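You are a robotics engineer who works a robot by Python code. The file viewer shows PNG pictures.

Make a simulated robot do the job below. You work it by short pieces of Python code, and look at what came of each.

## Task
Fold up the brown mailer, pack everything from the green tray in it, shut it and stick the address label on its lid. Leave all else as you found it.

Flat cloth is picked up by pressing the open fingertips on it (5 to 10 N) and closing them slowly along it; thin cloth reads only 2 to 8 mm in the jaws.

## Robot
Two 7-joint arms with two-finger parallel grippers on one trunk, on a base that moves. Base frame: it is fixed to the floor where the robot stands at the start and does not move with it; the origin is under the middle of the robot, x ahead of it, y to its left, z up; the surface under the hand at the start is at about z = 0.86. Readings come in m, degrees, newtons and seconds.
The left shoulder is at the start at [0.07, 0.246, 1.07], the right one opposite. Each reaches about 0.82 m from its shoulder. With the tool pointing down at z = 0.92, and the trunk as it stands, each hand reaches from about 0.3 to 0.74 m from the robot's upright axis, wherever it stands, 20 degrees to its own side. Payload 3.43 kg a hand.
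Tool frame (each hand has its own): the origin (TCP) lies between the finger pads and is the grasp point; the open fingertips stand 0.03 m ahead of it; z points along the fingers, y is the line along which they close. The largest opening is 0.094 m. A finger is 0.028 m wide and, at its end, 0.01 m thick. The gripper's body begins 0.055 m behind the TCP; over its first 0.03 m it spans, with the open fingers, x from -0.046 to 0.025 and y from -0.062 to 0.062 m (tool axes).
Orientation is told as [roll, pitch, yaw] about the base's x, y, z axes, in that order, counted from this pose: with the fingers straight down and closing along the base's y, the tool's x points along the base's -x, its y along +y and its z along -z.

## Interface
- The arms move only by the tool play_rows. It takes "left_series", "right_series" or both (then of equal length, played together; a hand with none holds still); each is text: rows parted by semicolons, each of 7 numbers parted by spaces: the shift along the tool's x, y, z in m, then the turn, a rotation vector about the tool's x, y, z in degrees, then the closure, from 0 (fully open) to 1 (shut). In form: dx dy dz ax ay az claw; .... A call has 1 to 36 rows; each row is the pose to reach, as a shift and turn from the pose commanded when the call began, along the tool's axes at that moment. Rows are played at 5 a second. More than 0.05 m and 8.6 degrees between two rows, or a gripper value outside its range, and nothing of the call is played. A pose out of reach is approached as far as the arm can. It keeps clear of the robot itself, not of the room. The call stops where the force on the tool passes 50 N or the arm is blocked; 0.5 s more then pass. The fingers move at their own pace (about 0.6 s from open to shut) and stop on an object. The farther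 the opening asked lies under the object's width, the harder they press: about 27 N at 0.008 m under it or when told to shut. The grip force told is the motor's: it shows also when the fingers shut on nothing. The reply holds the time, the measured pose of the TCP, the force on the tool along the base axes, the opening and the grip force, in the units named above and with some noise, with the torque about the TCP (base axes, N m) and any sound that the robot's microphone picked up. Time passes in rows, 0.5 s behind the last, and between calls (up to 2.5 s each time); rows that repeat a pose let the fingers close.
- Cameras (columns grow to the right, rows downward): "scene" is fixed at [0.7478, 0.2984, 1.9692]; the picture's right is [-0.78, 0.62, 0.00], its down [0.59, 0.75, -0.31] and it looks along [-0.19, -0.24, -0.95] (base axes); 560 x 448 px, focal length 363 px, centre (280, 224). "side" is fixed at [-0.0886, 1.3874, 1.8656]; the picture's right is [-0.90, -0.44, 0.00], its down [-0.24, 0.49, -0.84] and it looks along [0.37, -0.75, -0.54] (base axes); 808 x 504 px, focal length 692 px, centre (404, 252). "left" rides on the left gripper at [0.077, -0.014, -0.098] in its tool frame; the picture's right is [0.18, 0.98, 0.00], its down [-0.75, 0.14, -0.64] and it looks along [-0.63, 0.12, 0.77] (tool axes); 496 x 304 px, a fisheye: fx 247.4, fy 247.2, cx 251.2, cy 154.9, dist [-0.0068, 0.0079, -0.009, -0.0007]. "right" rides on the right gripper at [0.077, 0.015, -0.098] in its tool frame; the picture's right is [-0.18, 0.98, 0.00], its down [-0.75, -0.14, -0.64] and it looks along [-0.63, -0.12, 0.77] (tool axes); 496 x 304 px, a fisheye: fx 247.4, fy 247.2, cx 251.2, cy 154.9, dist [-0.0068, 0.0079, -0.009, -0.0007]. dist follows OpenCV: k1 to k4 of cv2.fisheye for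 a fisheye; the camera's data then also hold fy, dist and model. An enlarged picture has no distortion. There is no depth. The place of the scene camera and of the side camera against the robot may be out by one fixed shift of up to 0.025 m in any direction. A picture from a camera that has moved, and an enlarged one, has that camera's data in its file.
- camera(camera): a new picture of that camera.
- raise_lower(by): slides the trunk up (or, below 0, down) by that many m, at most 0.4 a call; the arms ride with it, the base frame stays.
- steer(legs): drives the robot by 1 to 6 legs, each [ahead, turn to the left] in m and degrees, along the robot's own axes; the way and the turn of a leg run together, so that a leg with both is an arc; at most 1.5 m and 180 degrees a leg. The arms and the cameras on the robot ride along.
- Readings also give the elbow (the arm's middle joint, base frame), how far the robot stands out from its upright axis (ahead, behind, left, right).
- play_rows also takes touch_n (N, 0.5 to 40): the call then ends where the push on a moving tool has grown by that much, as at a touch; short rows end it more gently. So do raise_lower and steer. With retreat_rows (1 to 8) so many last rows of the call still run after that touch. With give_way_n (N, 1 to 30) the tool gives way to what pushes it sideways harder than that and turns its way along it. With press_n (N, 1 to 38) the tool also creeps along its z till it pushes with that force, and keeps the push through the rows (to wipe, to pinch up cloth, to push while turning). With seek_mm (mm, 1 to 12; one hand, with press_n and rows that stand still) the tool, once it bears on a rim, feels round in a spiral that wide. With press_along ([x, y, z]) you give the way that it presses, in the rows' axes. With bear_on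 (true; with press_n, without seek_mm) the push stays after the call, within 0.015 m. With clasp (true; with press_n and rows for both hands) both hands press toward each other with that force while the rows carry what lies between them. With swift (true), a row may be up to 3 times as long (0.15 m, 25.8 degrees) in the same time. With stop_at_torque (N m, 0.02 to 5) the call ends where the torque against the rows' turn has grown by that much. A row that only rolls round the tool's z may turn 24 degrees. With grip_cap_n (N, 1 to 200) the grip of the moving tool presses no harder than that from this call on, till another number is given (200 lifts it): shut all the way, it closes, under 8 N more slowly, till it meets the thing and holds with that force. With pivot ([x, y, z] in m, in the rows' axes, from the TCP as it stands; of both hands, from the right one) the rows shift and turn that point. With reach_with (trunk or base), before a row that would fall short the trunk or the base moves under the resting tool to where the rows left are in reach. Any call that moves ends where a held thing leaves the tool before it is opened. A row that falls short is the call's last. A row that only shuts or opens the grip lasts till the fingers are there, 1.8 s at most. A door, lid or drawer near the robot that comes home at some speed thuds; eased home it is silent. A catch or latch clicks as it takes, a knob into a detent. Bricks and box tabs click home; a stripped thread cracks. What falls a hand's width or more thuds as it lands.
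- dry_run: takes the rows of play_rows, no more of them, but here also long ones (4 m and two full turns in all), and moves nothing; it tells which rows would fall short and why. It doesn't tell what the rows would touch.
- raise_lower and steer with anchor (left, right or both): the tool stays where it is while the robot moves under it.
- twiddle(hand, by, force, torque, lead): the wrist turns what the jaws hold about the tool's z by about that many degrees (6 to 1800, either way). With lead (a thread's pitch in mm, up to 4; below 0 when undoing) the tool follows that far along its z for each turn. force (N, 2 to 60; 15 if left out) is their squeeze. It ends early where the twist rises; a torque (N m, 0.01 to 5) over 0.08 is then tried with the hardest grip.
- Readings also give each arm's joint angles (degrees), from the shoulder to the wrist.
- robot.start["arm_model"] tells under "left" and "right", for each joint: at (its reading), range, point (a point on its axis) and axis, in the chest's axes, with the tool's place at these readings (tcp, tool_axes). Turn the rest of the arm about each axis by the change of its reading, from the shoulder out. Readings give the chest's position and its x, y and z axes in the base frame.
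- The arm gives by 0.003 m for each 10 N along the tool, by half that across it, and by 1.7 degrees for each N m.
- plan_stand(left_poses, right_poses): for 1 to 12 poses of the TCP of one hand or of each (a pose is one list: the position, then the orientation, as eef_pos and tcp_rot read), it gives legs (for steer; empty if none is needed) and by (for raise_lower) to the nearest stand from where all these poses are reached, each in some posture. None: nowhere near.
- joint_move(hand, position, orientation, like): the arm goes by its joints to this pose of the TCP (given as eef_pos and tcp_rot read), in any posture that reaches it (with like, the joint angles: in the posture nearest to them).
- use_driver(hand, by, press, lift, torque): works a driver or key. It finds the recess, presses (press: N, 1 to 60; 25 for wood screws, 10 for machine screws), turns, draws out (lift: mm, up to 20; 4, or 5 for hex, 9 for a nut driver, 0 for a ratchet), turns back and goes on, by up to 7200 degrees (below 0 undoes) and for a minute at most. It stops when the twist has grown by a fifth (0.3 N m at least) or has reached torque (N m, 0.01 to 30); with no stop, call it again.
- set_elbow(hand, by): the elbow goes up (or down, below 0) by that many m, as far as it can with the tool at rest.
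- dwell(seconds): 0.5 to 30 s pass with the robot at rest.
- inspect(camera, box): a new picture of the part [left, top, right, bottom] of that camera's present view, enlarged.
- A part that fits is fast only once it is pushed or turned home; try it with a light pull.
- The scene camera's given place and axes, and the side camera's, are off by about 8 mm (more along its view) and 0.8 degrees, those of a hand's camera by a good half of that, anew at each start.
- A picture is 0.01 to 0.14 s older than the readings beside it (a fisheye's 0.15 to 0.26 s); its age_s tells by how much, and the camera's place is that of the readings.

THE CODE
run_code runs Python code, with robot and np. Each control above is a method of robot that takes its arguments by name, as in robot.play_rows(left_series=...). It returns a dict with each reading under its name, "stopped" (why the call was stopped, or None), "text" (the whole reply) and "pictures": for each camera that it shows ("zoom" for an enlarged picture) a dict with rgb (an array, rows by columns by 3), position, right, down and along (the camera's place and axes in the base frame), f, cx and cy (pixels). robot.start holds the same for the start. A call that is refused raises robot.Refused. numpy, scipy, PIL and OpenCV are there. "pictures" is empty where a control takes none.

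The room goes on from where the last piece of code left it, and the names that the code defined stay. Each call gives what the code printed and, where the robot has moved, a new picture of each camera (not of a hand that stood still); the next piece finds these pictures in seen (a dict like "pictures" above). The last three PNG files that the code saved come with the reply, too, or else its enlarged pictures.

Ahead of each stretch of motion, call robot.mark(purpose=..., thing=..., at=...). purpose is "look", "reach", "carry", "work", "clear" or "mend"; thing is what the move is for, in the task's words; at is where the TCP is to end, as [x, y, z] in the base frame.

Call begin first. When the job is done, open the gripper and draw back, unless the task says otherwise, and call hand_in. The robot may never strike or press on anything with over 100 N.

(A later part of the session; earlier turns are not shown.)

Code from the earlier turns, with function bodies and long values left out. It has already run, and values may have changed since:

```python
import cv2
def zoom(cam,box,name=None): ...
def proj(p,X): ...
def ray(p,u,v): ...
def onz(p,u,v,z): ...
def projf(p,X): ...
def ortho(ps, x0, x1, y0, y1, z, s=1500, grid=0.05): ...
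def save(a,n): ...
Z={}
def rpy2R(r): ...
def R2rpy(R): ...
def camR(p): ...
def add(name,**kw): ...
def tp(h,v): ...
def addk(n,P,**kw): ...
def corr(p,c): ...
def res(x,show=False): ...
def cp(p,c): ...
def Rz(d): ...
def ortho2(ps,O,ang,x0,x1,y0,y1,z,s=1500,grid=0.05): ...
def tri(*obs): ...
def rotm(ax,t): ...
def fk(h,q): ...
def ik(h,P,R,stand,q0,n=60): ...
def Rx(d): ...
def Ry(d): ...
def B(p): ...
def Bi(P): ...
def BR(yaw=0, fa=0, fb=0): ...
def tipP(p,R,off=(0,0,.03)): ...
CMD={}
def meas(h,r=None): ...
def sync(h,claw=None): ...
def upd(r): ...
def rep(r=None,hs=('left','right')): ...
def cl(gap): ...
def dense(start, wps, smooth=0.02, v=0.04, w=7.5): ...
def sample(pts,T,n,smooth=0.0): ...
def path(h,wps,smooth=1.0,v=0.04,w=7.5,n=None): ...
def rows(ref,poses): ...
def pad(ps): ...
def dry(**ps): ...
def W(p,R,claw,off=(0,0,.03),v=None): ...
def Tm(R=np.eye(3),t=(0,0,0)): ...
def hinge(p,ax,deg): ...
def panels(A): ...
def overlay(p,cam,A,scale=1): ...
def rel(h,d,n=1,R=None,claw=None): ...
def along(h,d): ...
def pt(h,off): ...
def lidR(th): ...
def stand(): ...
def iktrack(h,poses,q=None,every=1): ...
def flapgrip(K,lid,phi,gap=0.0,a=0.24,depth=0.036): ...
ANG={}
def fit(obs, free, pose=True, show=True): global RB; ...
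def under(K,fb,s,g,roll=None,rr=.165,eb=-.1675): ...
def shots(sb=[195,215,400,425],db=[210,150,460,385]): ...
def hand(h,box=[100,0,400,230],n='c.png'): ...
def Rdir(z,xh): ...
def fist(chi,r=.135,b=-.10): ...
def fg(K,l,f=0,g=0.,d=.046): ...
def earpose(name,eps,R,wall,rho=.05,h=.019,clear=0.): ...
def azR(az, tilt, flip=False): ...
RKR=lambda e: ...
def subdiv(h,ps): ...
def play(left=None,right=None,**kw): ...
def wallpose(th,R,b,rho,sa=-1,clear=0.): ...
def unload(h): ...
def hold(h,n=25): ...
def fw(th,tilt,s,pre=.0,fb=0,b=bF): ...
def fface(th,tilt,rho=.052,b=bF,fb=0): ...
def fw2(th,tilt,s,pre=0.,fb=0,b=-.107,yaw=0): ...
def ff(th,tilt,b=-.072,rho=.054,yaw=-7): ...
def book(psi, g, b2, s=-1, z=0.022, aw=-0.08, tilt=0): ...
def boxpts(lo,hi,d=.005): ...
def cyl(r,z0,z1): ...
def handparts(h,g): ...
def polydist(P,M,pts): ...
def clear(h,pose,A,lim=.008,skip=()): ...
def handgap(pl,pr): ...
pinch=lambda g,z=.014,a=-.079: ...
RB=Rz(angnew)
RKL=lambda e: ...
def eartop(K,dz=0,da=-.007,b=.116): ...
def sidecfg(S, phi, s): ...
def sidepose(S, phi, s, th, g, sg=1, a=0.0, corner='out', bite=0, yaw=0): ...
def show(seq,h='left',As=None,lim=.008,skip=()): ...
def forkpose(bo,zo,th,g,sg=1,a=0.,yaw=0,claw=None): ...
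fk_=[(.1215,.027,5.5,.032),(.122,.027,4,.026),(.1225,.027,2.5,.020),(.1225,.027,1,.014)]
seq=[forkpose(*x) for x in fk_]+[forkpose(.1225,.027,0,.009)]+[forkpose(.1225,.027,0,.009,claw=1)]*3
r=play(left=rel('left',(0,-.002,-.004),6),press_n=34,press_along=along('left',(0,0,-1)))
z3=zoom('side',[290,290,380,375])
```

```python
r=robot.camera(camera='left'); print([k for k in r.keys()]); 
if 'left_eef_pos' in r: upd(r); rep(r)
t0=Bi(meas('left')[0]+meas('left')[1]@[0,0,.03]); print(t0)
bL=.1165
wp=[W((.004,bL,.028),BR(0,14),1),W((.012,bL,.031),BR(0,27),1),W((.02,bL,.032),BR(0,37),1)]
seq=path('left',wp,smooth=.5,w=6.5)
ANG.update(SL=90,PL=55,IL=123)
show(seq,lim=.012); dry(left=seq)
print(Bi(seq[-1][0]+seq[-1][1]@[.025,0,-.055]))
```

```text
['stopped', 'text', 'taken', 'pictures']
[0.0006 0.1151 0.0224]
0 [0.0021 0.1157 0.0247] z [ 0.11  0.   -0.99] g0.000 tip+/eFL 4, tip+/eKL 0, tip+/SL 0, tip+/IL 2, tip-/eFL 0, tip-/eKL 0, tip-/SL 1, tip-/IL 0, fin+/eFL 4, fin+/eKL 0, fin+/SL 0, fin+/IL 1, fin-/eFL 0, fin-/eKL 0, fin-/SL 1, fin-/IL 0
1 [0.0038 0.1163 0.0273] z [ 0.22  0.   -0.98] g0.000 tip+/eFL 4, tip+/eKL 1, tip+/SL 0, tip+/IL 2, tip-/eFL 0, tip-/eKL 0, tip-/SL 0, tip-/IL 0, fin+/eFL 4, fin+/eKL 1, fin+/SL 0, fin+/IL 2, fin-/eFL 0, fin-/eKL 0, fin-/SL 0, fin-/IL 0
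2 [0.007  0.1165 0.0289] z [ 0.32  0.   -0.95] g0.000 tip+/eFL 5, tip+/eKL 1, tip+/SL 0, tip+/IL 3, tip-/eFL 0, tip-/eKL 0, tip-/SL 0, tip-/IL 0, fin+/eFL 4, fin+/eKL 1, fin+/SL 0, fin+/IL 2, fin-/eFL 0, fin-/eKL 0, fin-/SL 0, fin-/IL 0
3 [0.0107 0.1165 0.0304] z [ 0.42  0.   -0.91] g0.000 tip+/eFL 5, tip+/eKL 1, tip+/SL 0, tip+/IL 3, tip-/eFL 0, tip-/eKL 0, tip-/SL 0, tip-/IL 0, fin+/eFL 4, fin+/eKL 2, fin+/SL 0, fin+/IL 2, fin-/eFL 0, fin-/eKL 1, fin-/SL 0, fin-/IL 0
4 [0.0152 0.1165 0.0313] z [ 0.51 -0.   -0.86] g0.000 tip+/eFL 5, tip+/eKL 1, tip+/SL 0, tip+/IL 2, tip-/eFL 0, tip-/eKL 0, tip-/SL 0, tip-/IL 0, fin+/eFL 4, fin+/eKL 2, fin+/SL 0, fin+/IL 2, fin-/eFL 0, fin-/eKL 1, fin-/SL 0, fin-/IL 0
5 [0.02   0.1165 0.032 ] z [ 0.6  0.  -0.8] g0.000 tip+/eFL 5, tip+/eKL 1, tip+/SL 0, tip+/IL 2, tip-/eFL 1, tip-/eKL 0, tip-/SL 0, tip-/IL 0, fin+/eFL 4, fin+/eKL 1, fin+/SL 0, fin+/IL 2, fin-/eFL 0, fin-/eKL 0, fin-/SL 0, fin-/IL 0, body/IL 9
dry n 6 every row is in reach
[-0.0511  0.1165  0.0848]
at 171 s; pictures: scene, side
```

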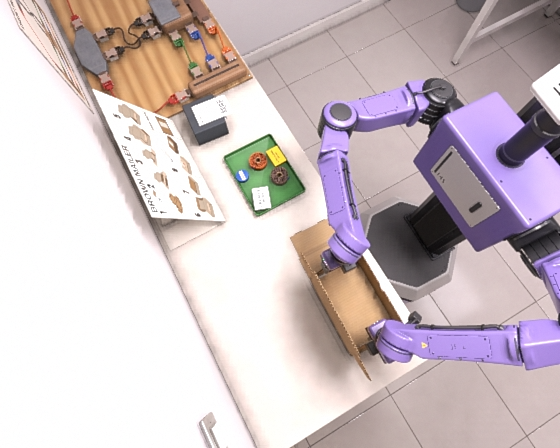

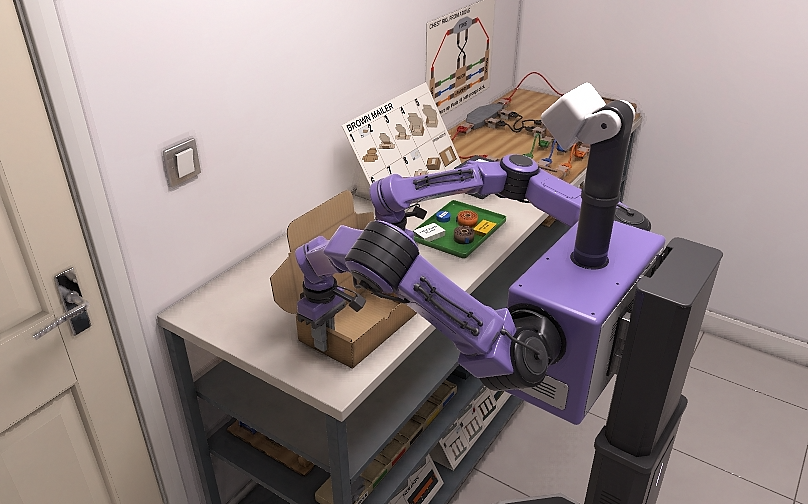

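```python
wp=[W((.005,bL,.0225),BR(0,15),1),W((.012,bL,.022),BR(0,31),1)]
seq=path('left',wp,smooth=.5,w=6.5)
robot.mark(purpose='work',thing='top of the left side wall',at=(seq[-1][0]-[0,0,.007]).tolist())
r=play(left=seq,grip_cap_n=6,touch_n=30); rep(r,('right',))
z3=zoom('side',[290,290,380,375]); save(cv2.resize(z3['rgb'],None,fx=2,fy=2,interpolation=cv2.INTER_CUBIC),'b.png'); hand('left',[60,0,420,230])
```

```text
t 172.4 stopped None
  left tcp [0.5692 0.441  0.8954] tip(box) [0.0119 0.1156 0.0092] F(box) [10.3  1.  18.8] gap 0.0138 grip 5.8 q [158   7   3 126 -69  -8  69]
  > left joints allow a turn about the tool's z of: [330.0, -330.0]
  > stops so far: 1, the hardest at 51 N
t 172.4 stopped None
  right tcp [0.5263 0.2109 0.9578] tip(box) [-0.0015 -0.1186  0.0678] F(box) [-1.4 -0.5 12.6] gap 0.0631 grip 0.1 q [  97   14   93   83  -44 -118   19]
  > left joints allow a turn about the tool's z of: [330.0, -330.0]
  > stops so far: 1, the hardest at 51 N
at 173 s; pictures: scene, left, side, b.png, c.png
```

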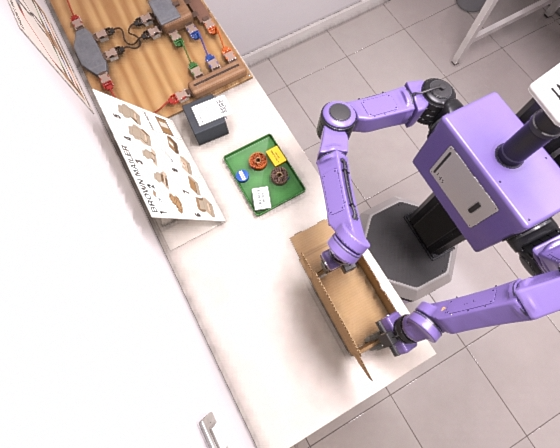

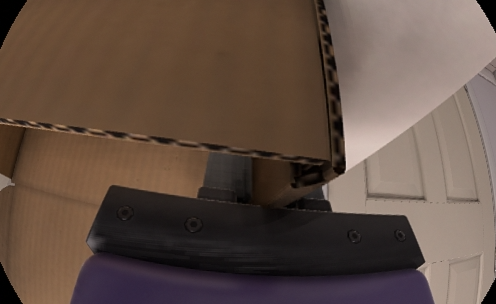

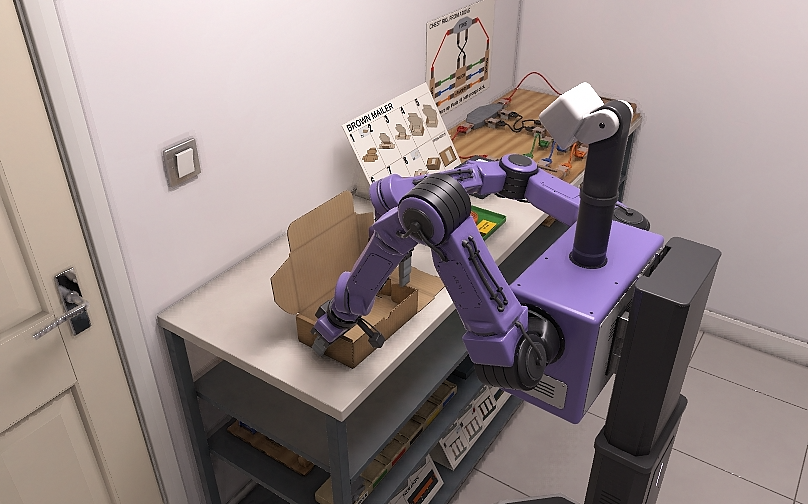

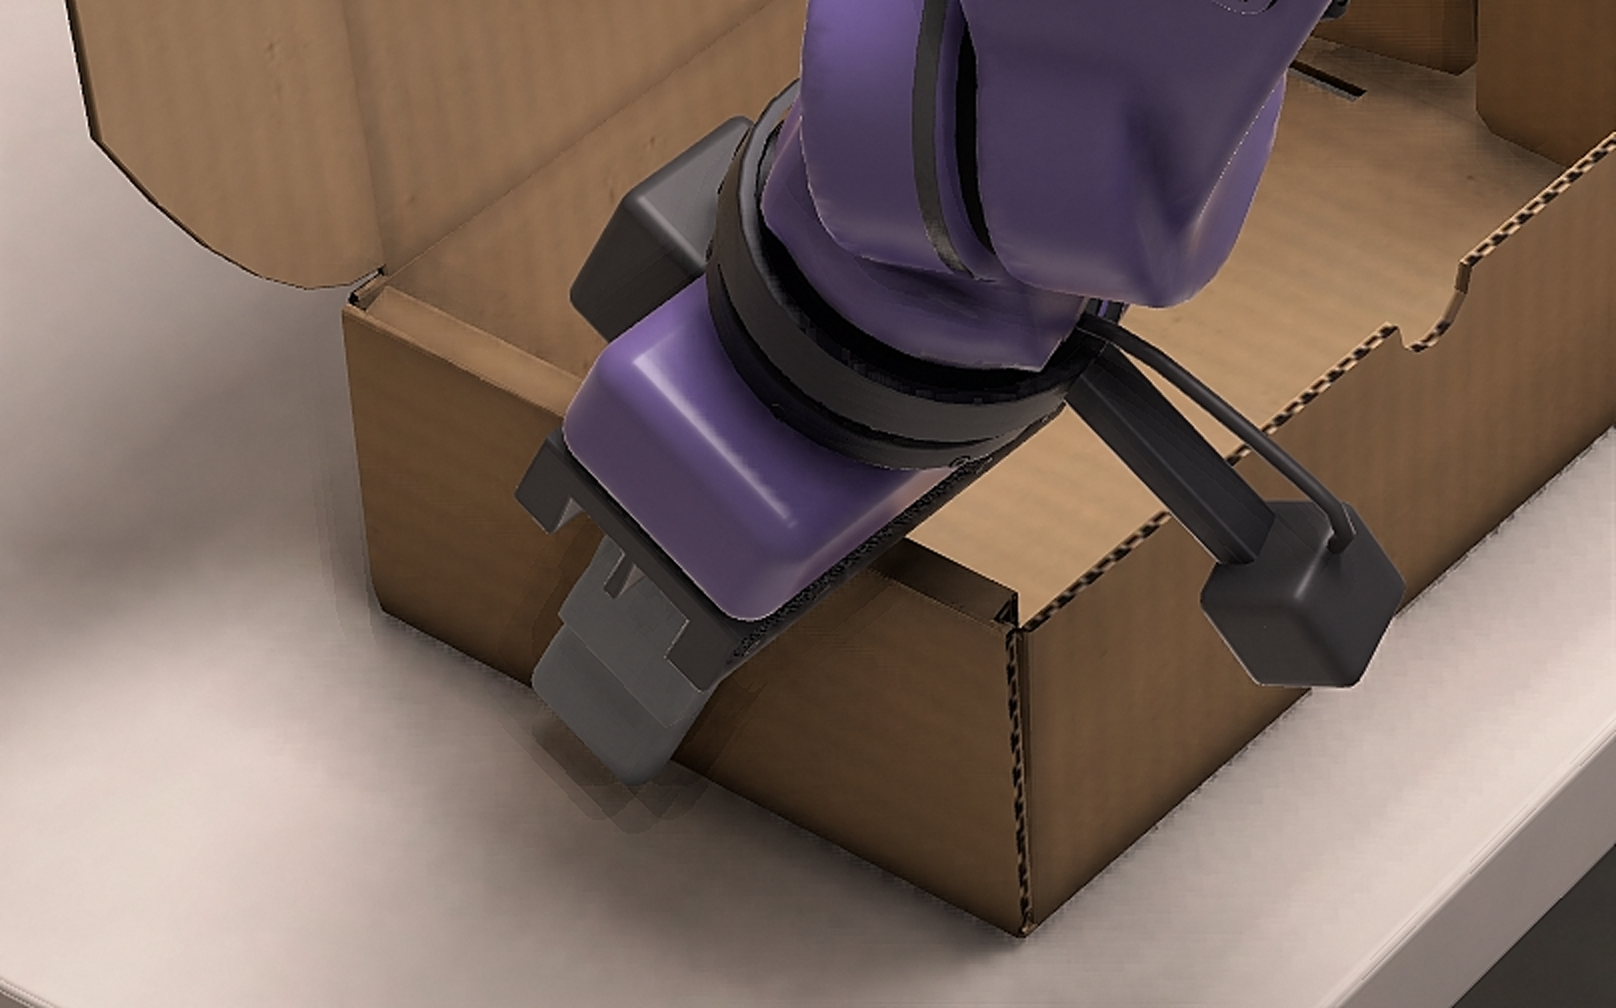

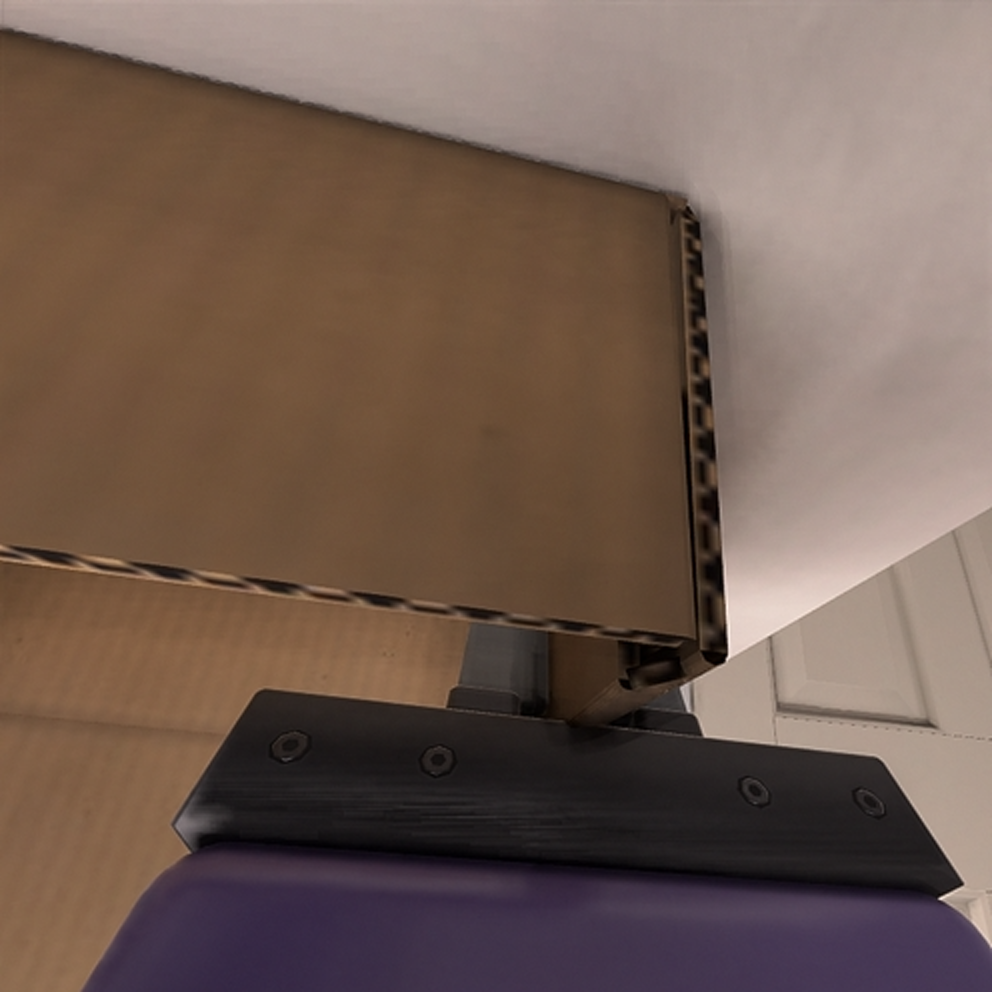

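```python
print(r['text'])
P,R=meas('left'); print(RB.T@R[:,2]); 
for o in [(.025,0,-.055),(.014,0,.03),(-.014,0,.03),(0,0,-.055)]: print(o,Bi(P+R@o))
print(Bi(CMD['left'][0]),Bi(P))
z1=zoom('left',[225,135,345,225]); save(cv2.resize(z1['rgb'],None,fx=2,fy=2,interpolation=cv2.INTER_CUBIC),'c.png')
z2=zoom('scene',[345,305,405,365]); save(cv2.resize(z2['rgb'],None,fx=2,fy=2,interpolation=cv2.INTER_CUBIC),'a.png')
```

```text
time: 172.4
left_eef_pos: [0.5692, 0.441, 0.8954]
left_tcp_rot: [0.1, -29.3, -10.6]
left_ft_force: [10.3, -1.0, 18.8]
left_wrist_torque: [0.22, 1.06, 0.25]
left_finger_gap: 0.0138
left_grasp_force: 5.8
left_joint angles: [157.7, 6.8, 2.8, 126.2, -68.7, -7.7, 68.6]
left_elbow: [0.2887, 0.5261, 1.3275]
right_eef_pos: [0.5263, 0.2109, 0.9578]
right_tcp_rot: [0.2, 0.1, 79.3]
right_ft_force: [-1.5, -0.2, 12.6]
right_still pressing with: 12
right_wrist_torque: [0.02, 0.0, -0.02]
right_finger_gap: 0.0631
right_grasp_force: 0.1
right_joint angles: [97.3, 14.5, 92.9, 83.4, -43.7, -117.7, 19.4]
right_elbow: [0.332, -0.0583, 1.1105]
left joints allow a turn about the tool's z of: [330.0, -330.0]
trunk travel left (down, up): [-0.652, 0.188]
robot x, y, heading: [0.0364, 0.2922, -10.4]
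stands out: [0.554, 0.272, 0.33, 0.354]
chest position: [0.0321, 0.2899, 1.0728]
chest axes: [[0.9838, -0.1792, 0.0016], [0.1792, 0.9838, 0.0011], [-0.0017, -0.0008, 1.0]]
stops so far: 1, the hardest at 51 N
[ 0.4894  0.0042 -0.8721]
(0.025, 0, -0.055) [-0.0515  0.1151  0.0711]
(0.014, 0, 0.03) [-0.0003  0.1156  0.0024]
(-0.014, 0, 0.03) [0.0241 0.1157 0.0161]
(0, 0, -0.055) [-0.0297  0.1153  0.0834]
[-0.0027  0.1155  0.0354] [-0.0027  0.1155  0.0354]
at 173 s; pictures: c.png, a.png
```

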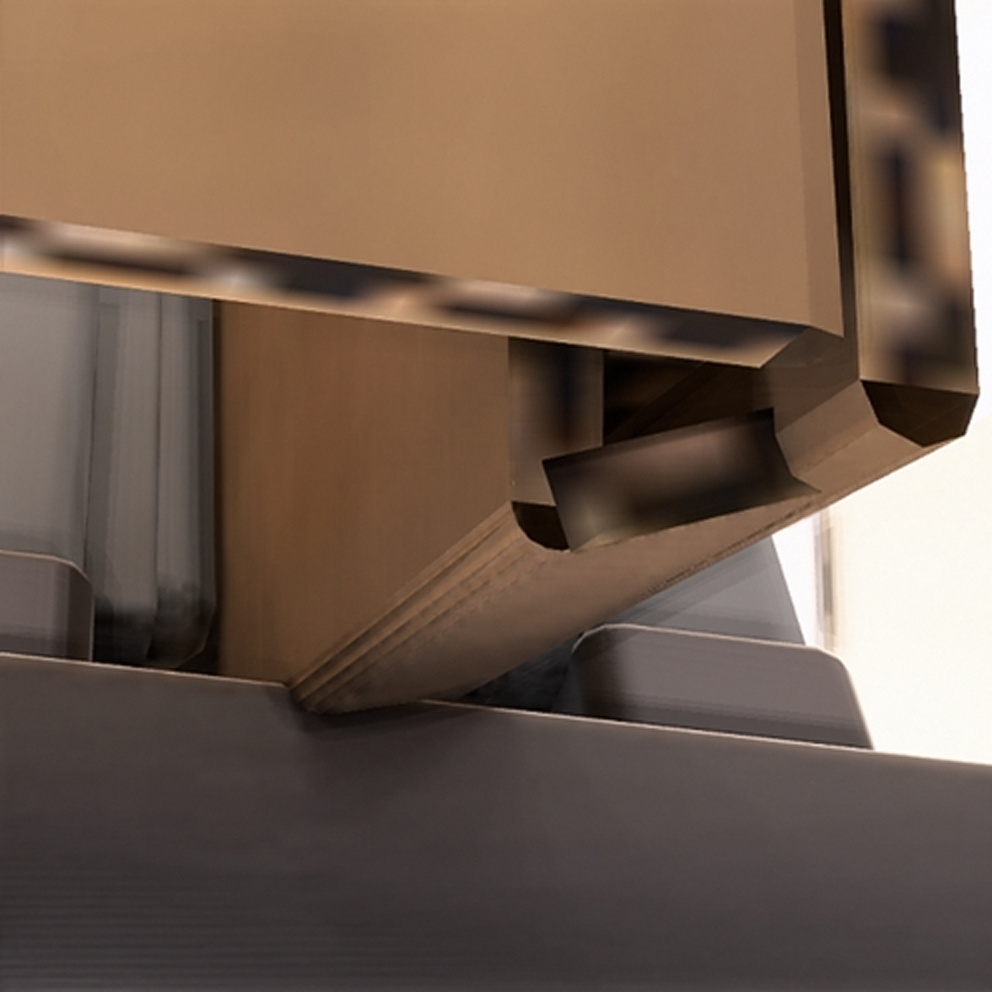

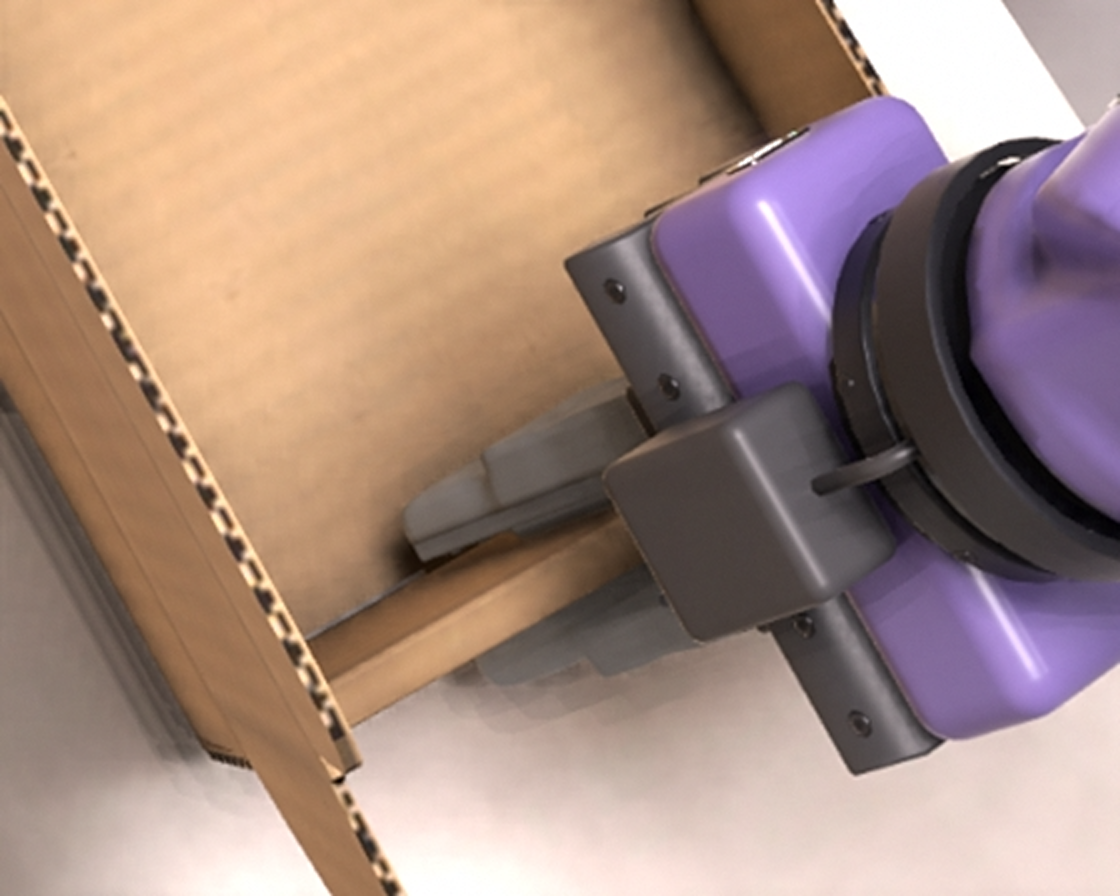

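```python
P,R,c=CMD['left']; e=P+R@[.024,0,-.056]
def pitchabout(P,R,e,deg,d=(0,0,0)):
    Q=RB@Ry(-deg)@RB.T; return (e+Q@(P-e)+RB@np.array(d),Q@R,1)
seq=[pitchabout(P,R,e,d,(.003*d/7,0,0)) for d in (2.5,5,7)]; seq+=[seq[-1]]*5
r=play(left=seq,press_n=36,press_along=along('left',(0,0,-1)),grip_cap_n=8); rep(r,('right',)); print(r['left_wrist_torque'])
P,R=meas('left'); print(Bi(P+R@[.025,0,-.055]))
z1=zoom('left',[225,135,345,225]); save(cv2.resize(z1['rgb'],None,fx=2,fy=2,interpolation=cv2.INTER_CUBIC),'c.png')
```

```text
t 174.3 stopped None
  left tcp [0.571  0.4393 0.8982] tip(box) [0.0167 0.1143 0.0137] F(box) [-7.1 -0.5 34.4] gap 0.0138 grip 8.0 q [157 -12  -4 128 -60  14  60]
  > left joints allow a turn about the tool's z of: [0.0, -300.0]
  > heard: click, click
  > stops so far: 1, the hardest at 51 N
t 174.3 stopped None
  right tcp [0.524  0.2099 0.9573] tip(box) [-0.0035 -0.1199  0.0673] F(box) [ 3.7 -0.1 11.1] gap 0.0635 grip 0.1 q [  97   14   93   83  -44 -118   19]
  > left joints allow a turn about the tool's z of: [0.0, -300.0]
  > heard: click, click
  > stops so far: 1, the hardest at 51 N
[0.37, 1.89, 0.1]
[-0.0529  0.114   0.0685]
at 174 s; pictures: scene, left, side, c.png
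```

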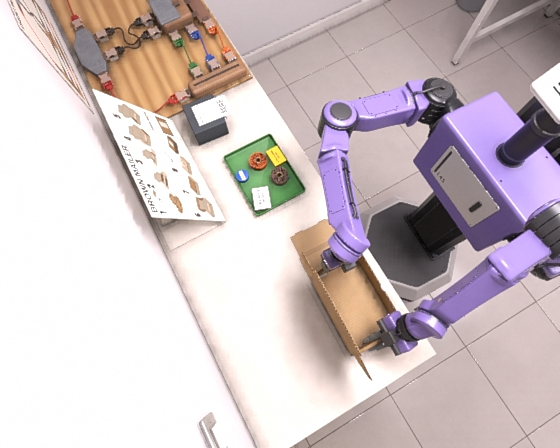

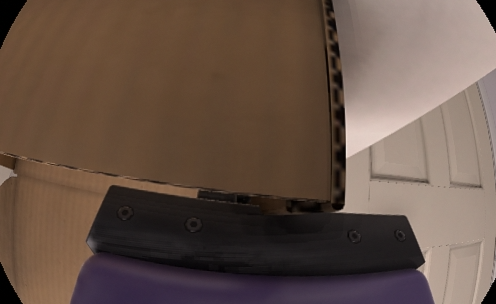

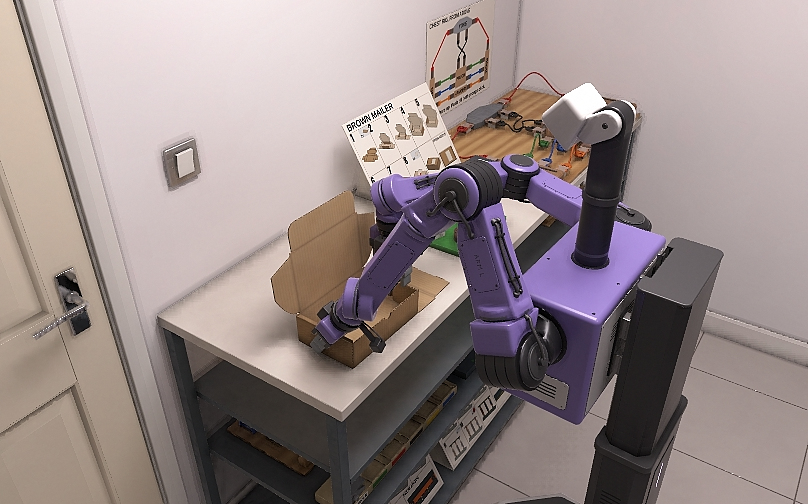

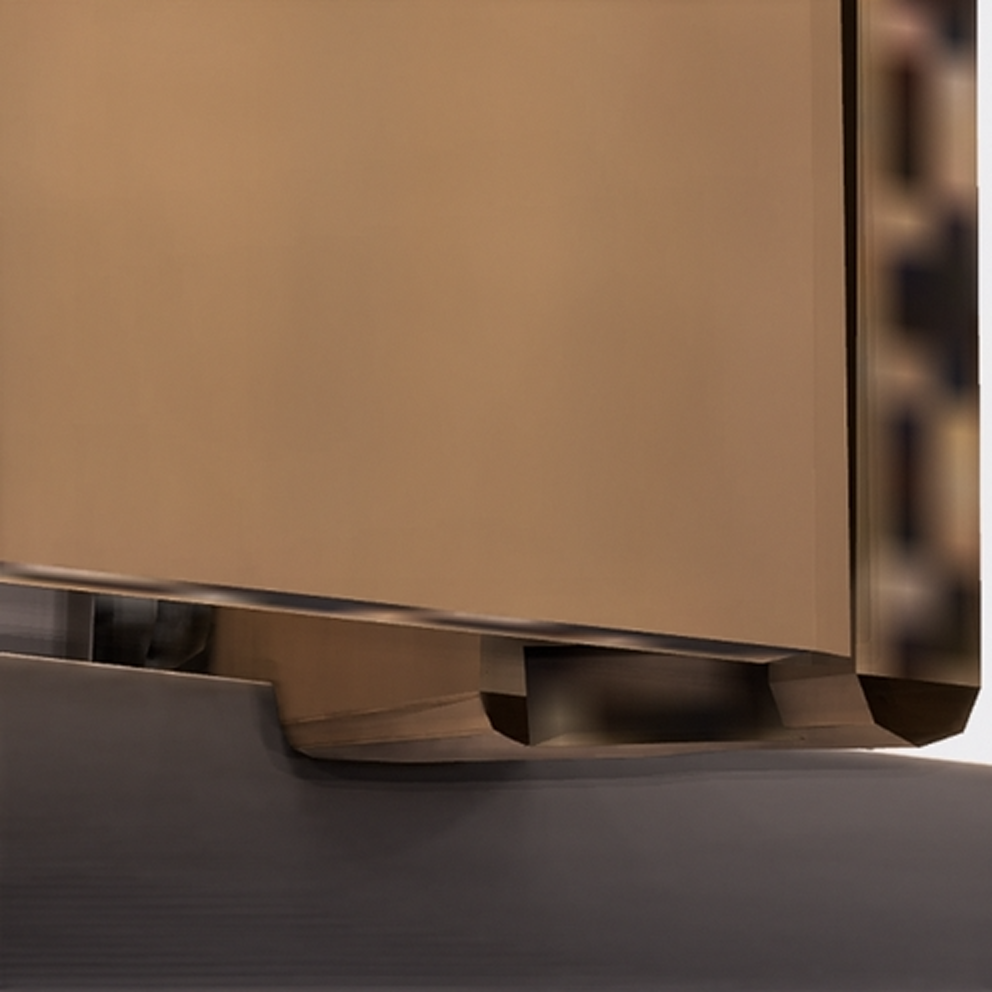

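```python
P,R,c=CMD['left']; e=P+R@[.024,0,-.056]
seq=[pitchabout(P,R,e,d,(-.002*d/-2.6,0,0)) for d in (-1.3,-2.6)]; seq+=[seq[-1]]*3
robot.mark(purpose='work',thing='left wall of the mailer, to hold the box',at=P.tolist())
r=play(left=seq,press_n=7,press_along=along('left',(0,0,-1)),grip_cap_n=200); rep(r,('right',)); print(r['left_wrist_torque'])
shots([240,215,445,425],[200,160,460,420]); hand('right',[60,0,420,230])
```

```text
t 175.5 stopped None
  left tcp [0.5705 0.4397 0.8982] tip(box) [0.0157 0.1145 0.0134] F(box) [ 1.4 -1.4  7.4] gap 0.0134 grip 26.8 q [158  -9  -3 128 -60  11  60]
  > left joints allow a turn about the tool's z of: [20.0, -300.0]
  > stops so far: 1, the hardest at 51 N
t 175.5 stopped None
  right tcp [0.5251 0.2122 0.9571] tip(box) [-0.0029 -0.1175  0.0671] F(box) [-4.3 -1.1 10.6] gap 0.0634 grip 0.1 q [  98   14   93   83  -44 -118   20]
  > left joints allow a turn about the tool's z of: [20.0, -300.0]
  > stops so far: 1, the hardest at 51 N
[0.0, 0.45, 0.02]
at 176 s; pictures: scene, side, a.png, b.png, c.png
```

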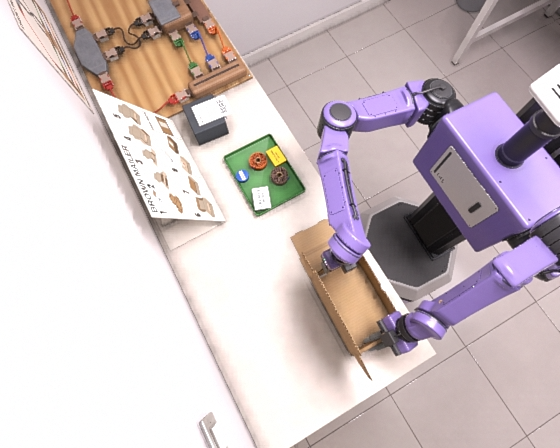

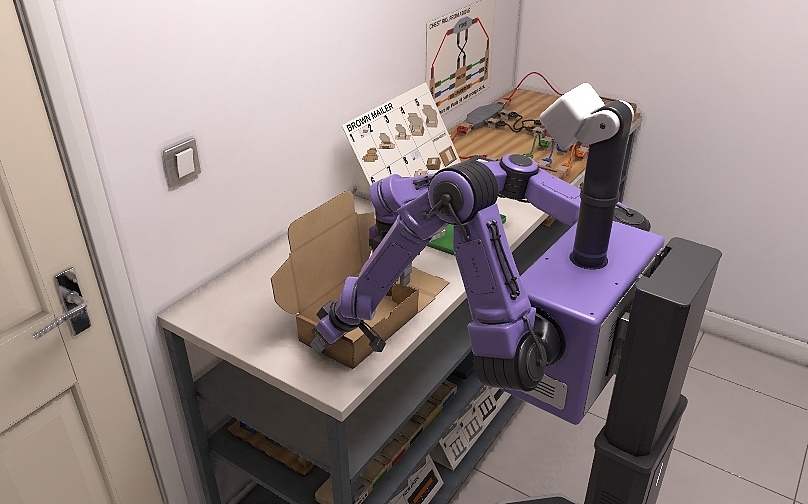

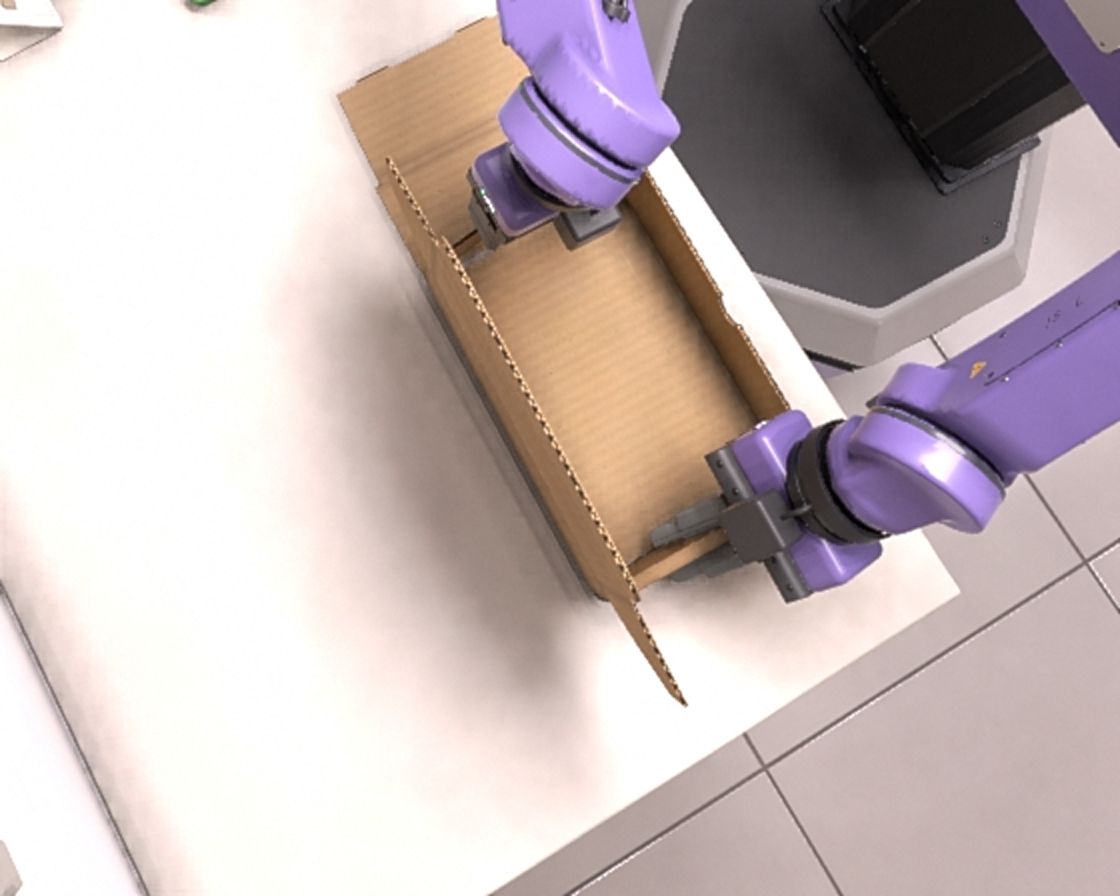

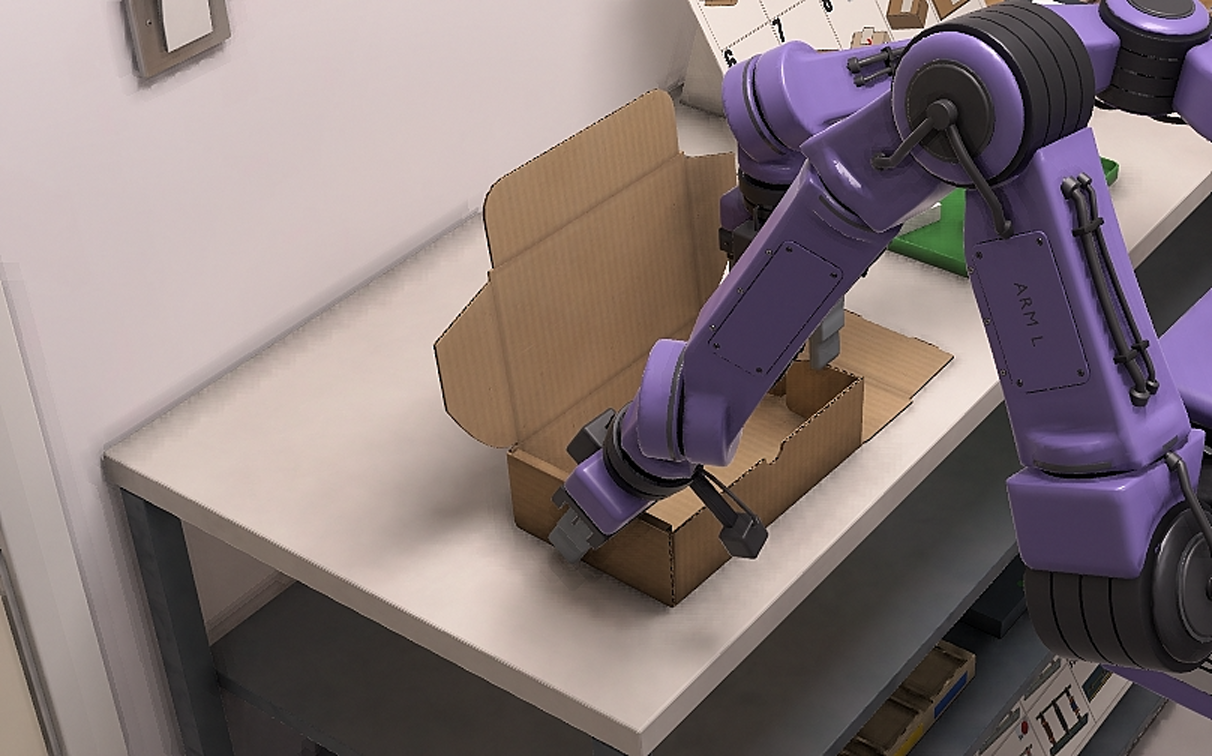

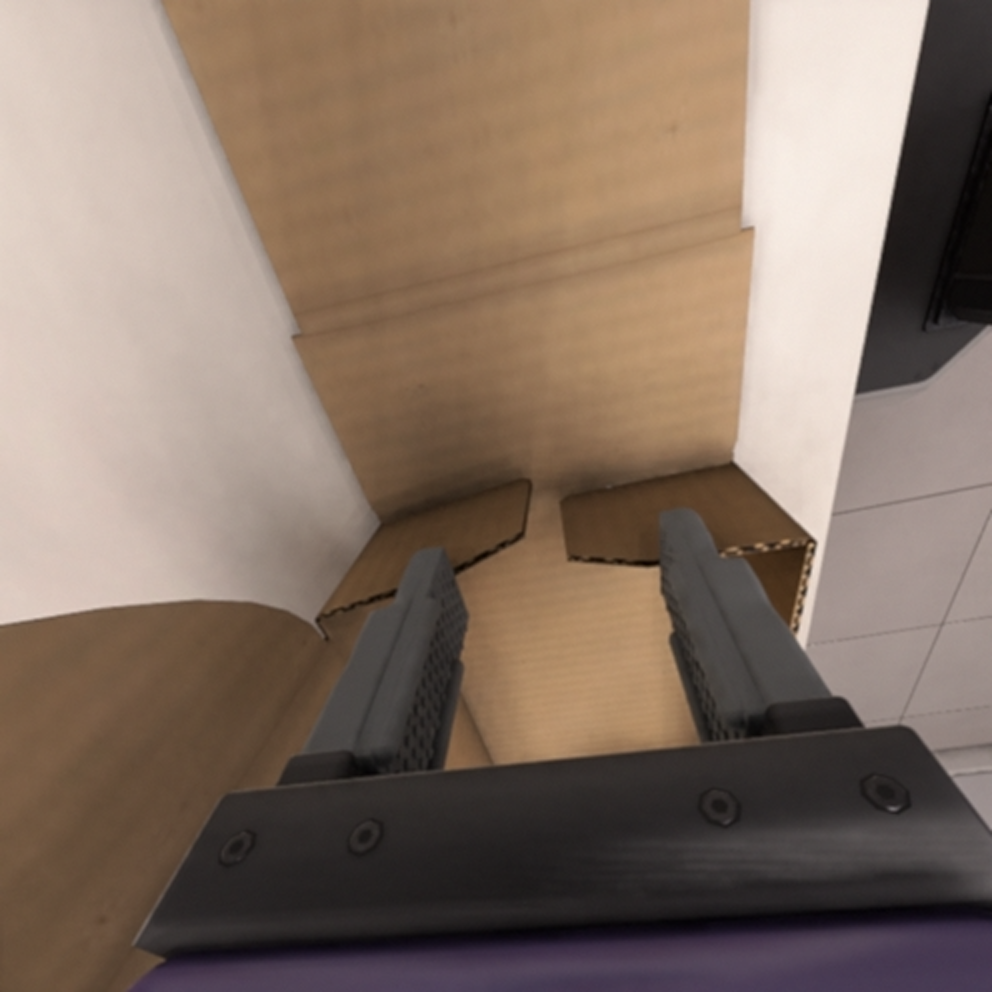

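```python
ANG.update(SL=90,PL=90,IL=90,K=88,F=88,eKL=90,eFL=90)
fit([(Z['a'],'scene',2,[('IR',.071,-.262,338,95),('dL',.269,.168,685,704),('dR',.269,-.168,388,159),('SR',.078,-.189,376,187)]),
 (Z['b'],'side',1.5,[('SL',-.078,.118,672,605),('SL',.078,.118,517,528),('IR',-.071,-.262,954,356),('dL',.269,.168,435,347),('F',-.146,-.116,862,377),('F',-.146,.116,673,529)]),
 (Z['r'],'right',2,[('SR',-.078,-.189,753,228),('SR',.078,-.189,294,337),('SR',-.078,-.118,735,462),('SR',.078,-.118,380,522),('F',-.146,-.116,812,543),('K',.146,-.115,320,620),('eFR',-.128,-.188,569,557),('eKR',.128,-.188,524,536),('eKR',.080,-.188,530,482),('eFR',-.080,-.188,561,499)])],['K','lid','F','eFR','eKR'])
rep()
def tiltbox(pose,deg,pv=(0,.1195,0)):
    Q=RB@Rx(-deg)@RB.T; e=B(pv); return (e+Q@(pose[0]-e),Q@pose[1],pose[2])
L0=CMD['left']; Lt=[tiltbox(L0,d) for d in (1.5,3,4.5,6,7)]
print([Bi(tiltbox((B((0,-.262,0)),np.eye(3),1),d)[0]) for d in (5,7)])
unload('right')
thR=44
Rq=path('right',[W((-.002,-.118,.085),BR(90),cl(.063),v=.02),W((-.003,-.16,.112),BR(65,0,8),cl(.04)),W((-.003,-.24,.105),BR(25,0,26),cl(.01)),W((0,-.29,.07),BR(5,0,40),1),W((0,-.288,.028),BR(0,0,thR),1,v=.025)],smooth=.7,w=8)
show(Rq,'right'); dry(left=[L0]*6+Lt,right=Rq)
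cfgR=[(15,14,.067,thR,0,'out',.02),(30,16,.047,thR,0,'out',0),(45,16,.046,42,0,'out',0),(65,16,.045,36,0,'out',0),(85,18,.045,30,0,'out',0),(90,35,.046,25,.012,'out',0),(90,55,.05,21,.04,'out',0),(90,70,.054,20,.054,'out',0)]
psR=[sidepose(S,f,s,th,g,sg=-1,corner=c,bite=b) for S,f,s,th,g,c,b in cfgR]
dry(right=Rq[::3]+[Rq[-1]]+psR+[forkpose(.1205,.04,13,.052,-1),forkpose(.1205,.027,0,.009,-1),W((.012,-.115,.022),BR(0,36),1)])
```

```text
O [0.5488 0.3283 0.86  ] ang -10.59 {'K': np.float64(88.4), 'lid': np.float64(-3.3), 'dR': np.float64(0.6), 'dL': np.float64(1.7), 'eKL': 90, 'eKR': np.float64(80.4), 'T': 0, 'F': np.float64(88.3), 'eFR': np.float64(89.1), 'eFL': 90, 'SL': 90, 'PL': 90, 'IL': 90}
res mm [1.7 2.4 2.1 1.3 2.1 4.2 1.  2.2 1.9 1.8 1.8 2.3 1.1 2.2 1.9 2.5 0.4 0.6 1.1 0.4]
t 175.5 stopped None
  left tcp [0.5705 0.4397 0.8982] tip(box) [0.0178 0.1135 0.0134] F(box) [ 1.4 -1.4  7.4] gap 0.0134 grip 26.8 q [158  -9  -3 128 -60  11  60]
  right tcp [0.5251 0.2122 0.9571] tip(box) [-0.002  -0.1184  0.0671] F(box) [-4.3 -1.1 10.6] gap 0.0634 grip 0.1 q [  98   14   93   83  -44 -118   20]
  > left joints allow a turn about the tool's z of: [20.0, -300.0]
  > stops so far: 1, the hardest at 51 N
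[array([-0.    , -0.2605,  0.0332]), array([-0.    , -0.2592,  0.0465])]
0 [-0.0017 -0.1201  0.0814] z [-0.    0.01 -1.  ] g0.063 
1 [-0.0025 -0.1294  0.0922] z [-0.01  0.04 -1.  ] g0.057 
2 [-0.0028 -0.1418  0.1002] z [-0.01  0.08 -1.  ] g0.050 
3 [-0.003  -0.1543  0.1079] z [-0.    0.12 -0.99] g0.043 
4 [-0.0033 -0.1677  0.111 ] z [-0.01  0.17 -0.99] g0.037 
5 [-0.0037 -0.1819  0.1098] z [-0.02  0.22 -0.97] g0.032 
6 [-0.0038 -0.1961  0.1085] z [-0.03  0.28 -0.96] g0.026 
7 [-0.0038 -0.2103  0.1073] z [-0.03  0.33 -0.94] g0.021 
8 [-0.0035 -0.2245  0.1061] z [-0.02  0.38 -0.92] g0.016 
9 [-0.0031 -0.2391  0.1033] z [-0.01  0.44 -0.9 ] g0.010 
10 [-0.0024 -0.2546  0.0946] z [-0.01  0.5  -0.87] g0.007 
11 [-0.0015 -0.2705  0.0834] z [-0.01  0.57 -0.82] g0.004 
12 [-0.0004 -0.2846  0.0709] z [-0.    0.63 -0.78] g0.001 
13 [-0.     -0.2891  0.0515] z [-0.    0.67 -0.75] g0.000 
14 [ 0.    -0.288  0.028] z [-0.    0.69 -0.72] g0.000 
dry n 15 every row is in reach
dry n 17 every row is in reach
at 176 s; pictures: scene, side
```

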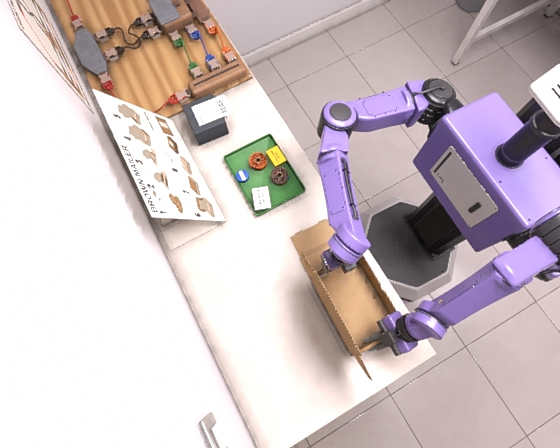

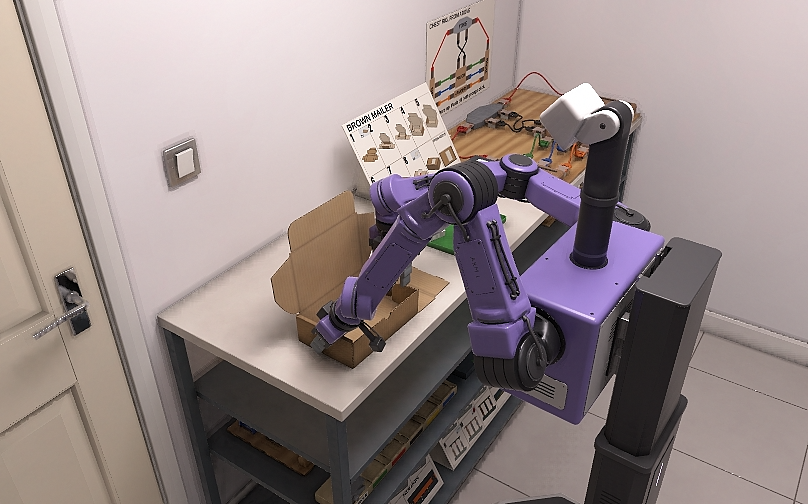

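```python
robot.mark(purpose='reach',thing='right side flap of the mailer',at=Rq[-1][0].tolist())
r=play(left=[L0]*6+Lt,right=Rq)
shots([230,195,445,405],[200,160,460,420]); hand('right',[60,0,420,230])
```

```text
t 179.8 stopped None
  left tcp [0.5722 0.4451 0.8989] tip(box) [0.0184 0.1161 0.0143] F(box) [ 0.1 -0.4  9.5] gap 0.0134 grip 27.3 q [158   2  -4 128 -66  11  60]
  right tcp [0.4933 0.0236 0.9063] tip(box) [ 0.0014 -0.2888  0.0247] F(box) [0.  0.8 1. ] gap 0.0001 grip 21.8 q [ 84  65  93 103 -35 -74  49]
  > left joints allow a turn about the tool's z of: [70.0, -300.0]
  > right joints allow a turn about the tool's z of: [130.0, -240.0]
  > stops so far: 1, the hardest at 51 N
at 180 s; pictures: scene, right, left, side, a.png, b.png, c.png
```

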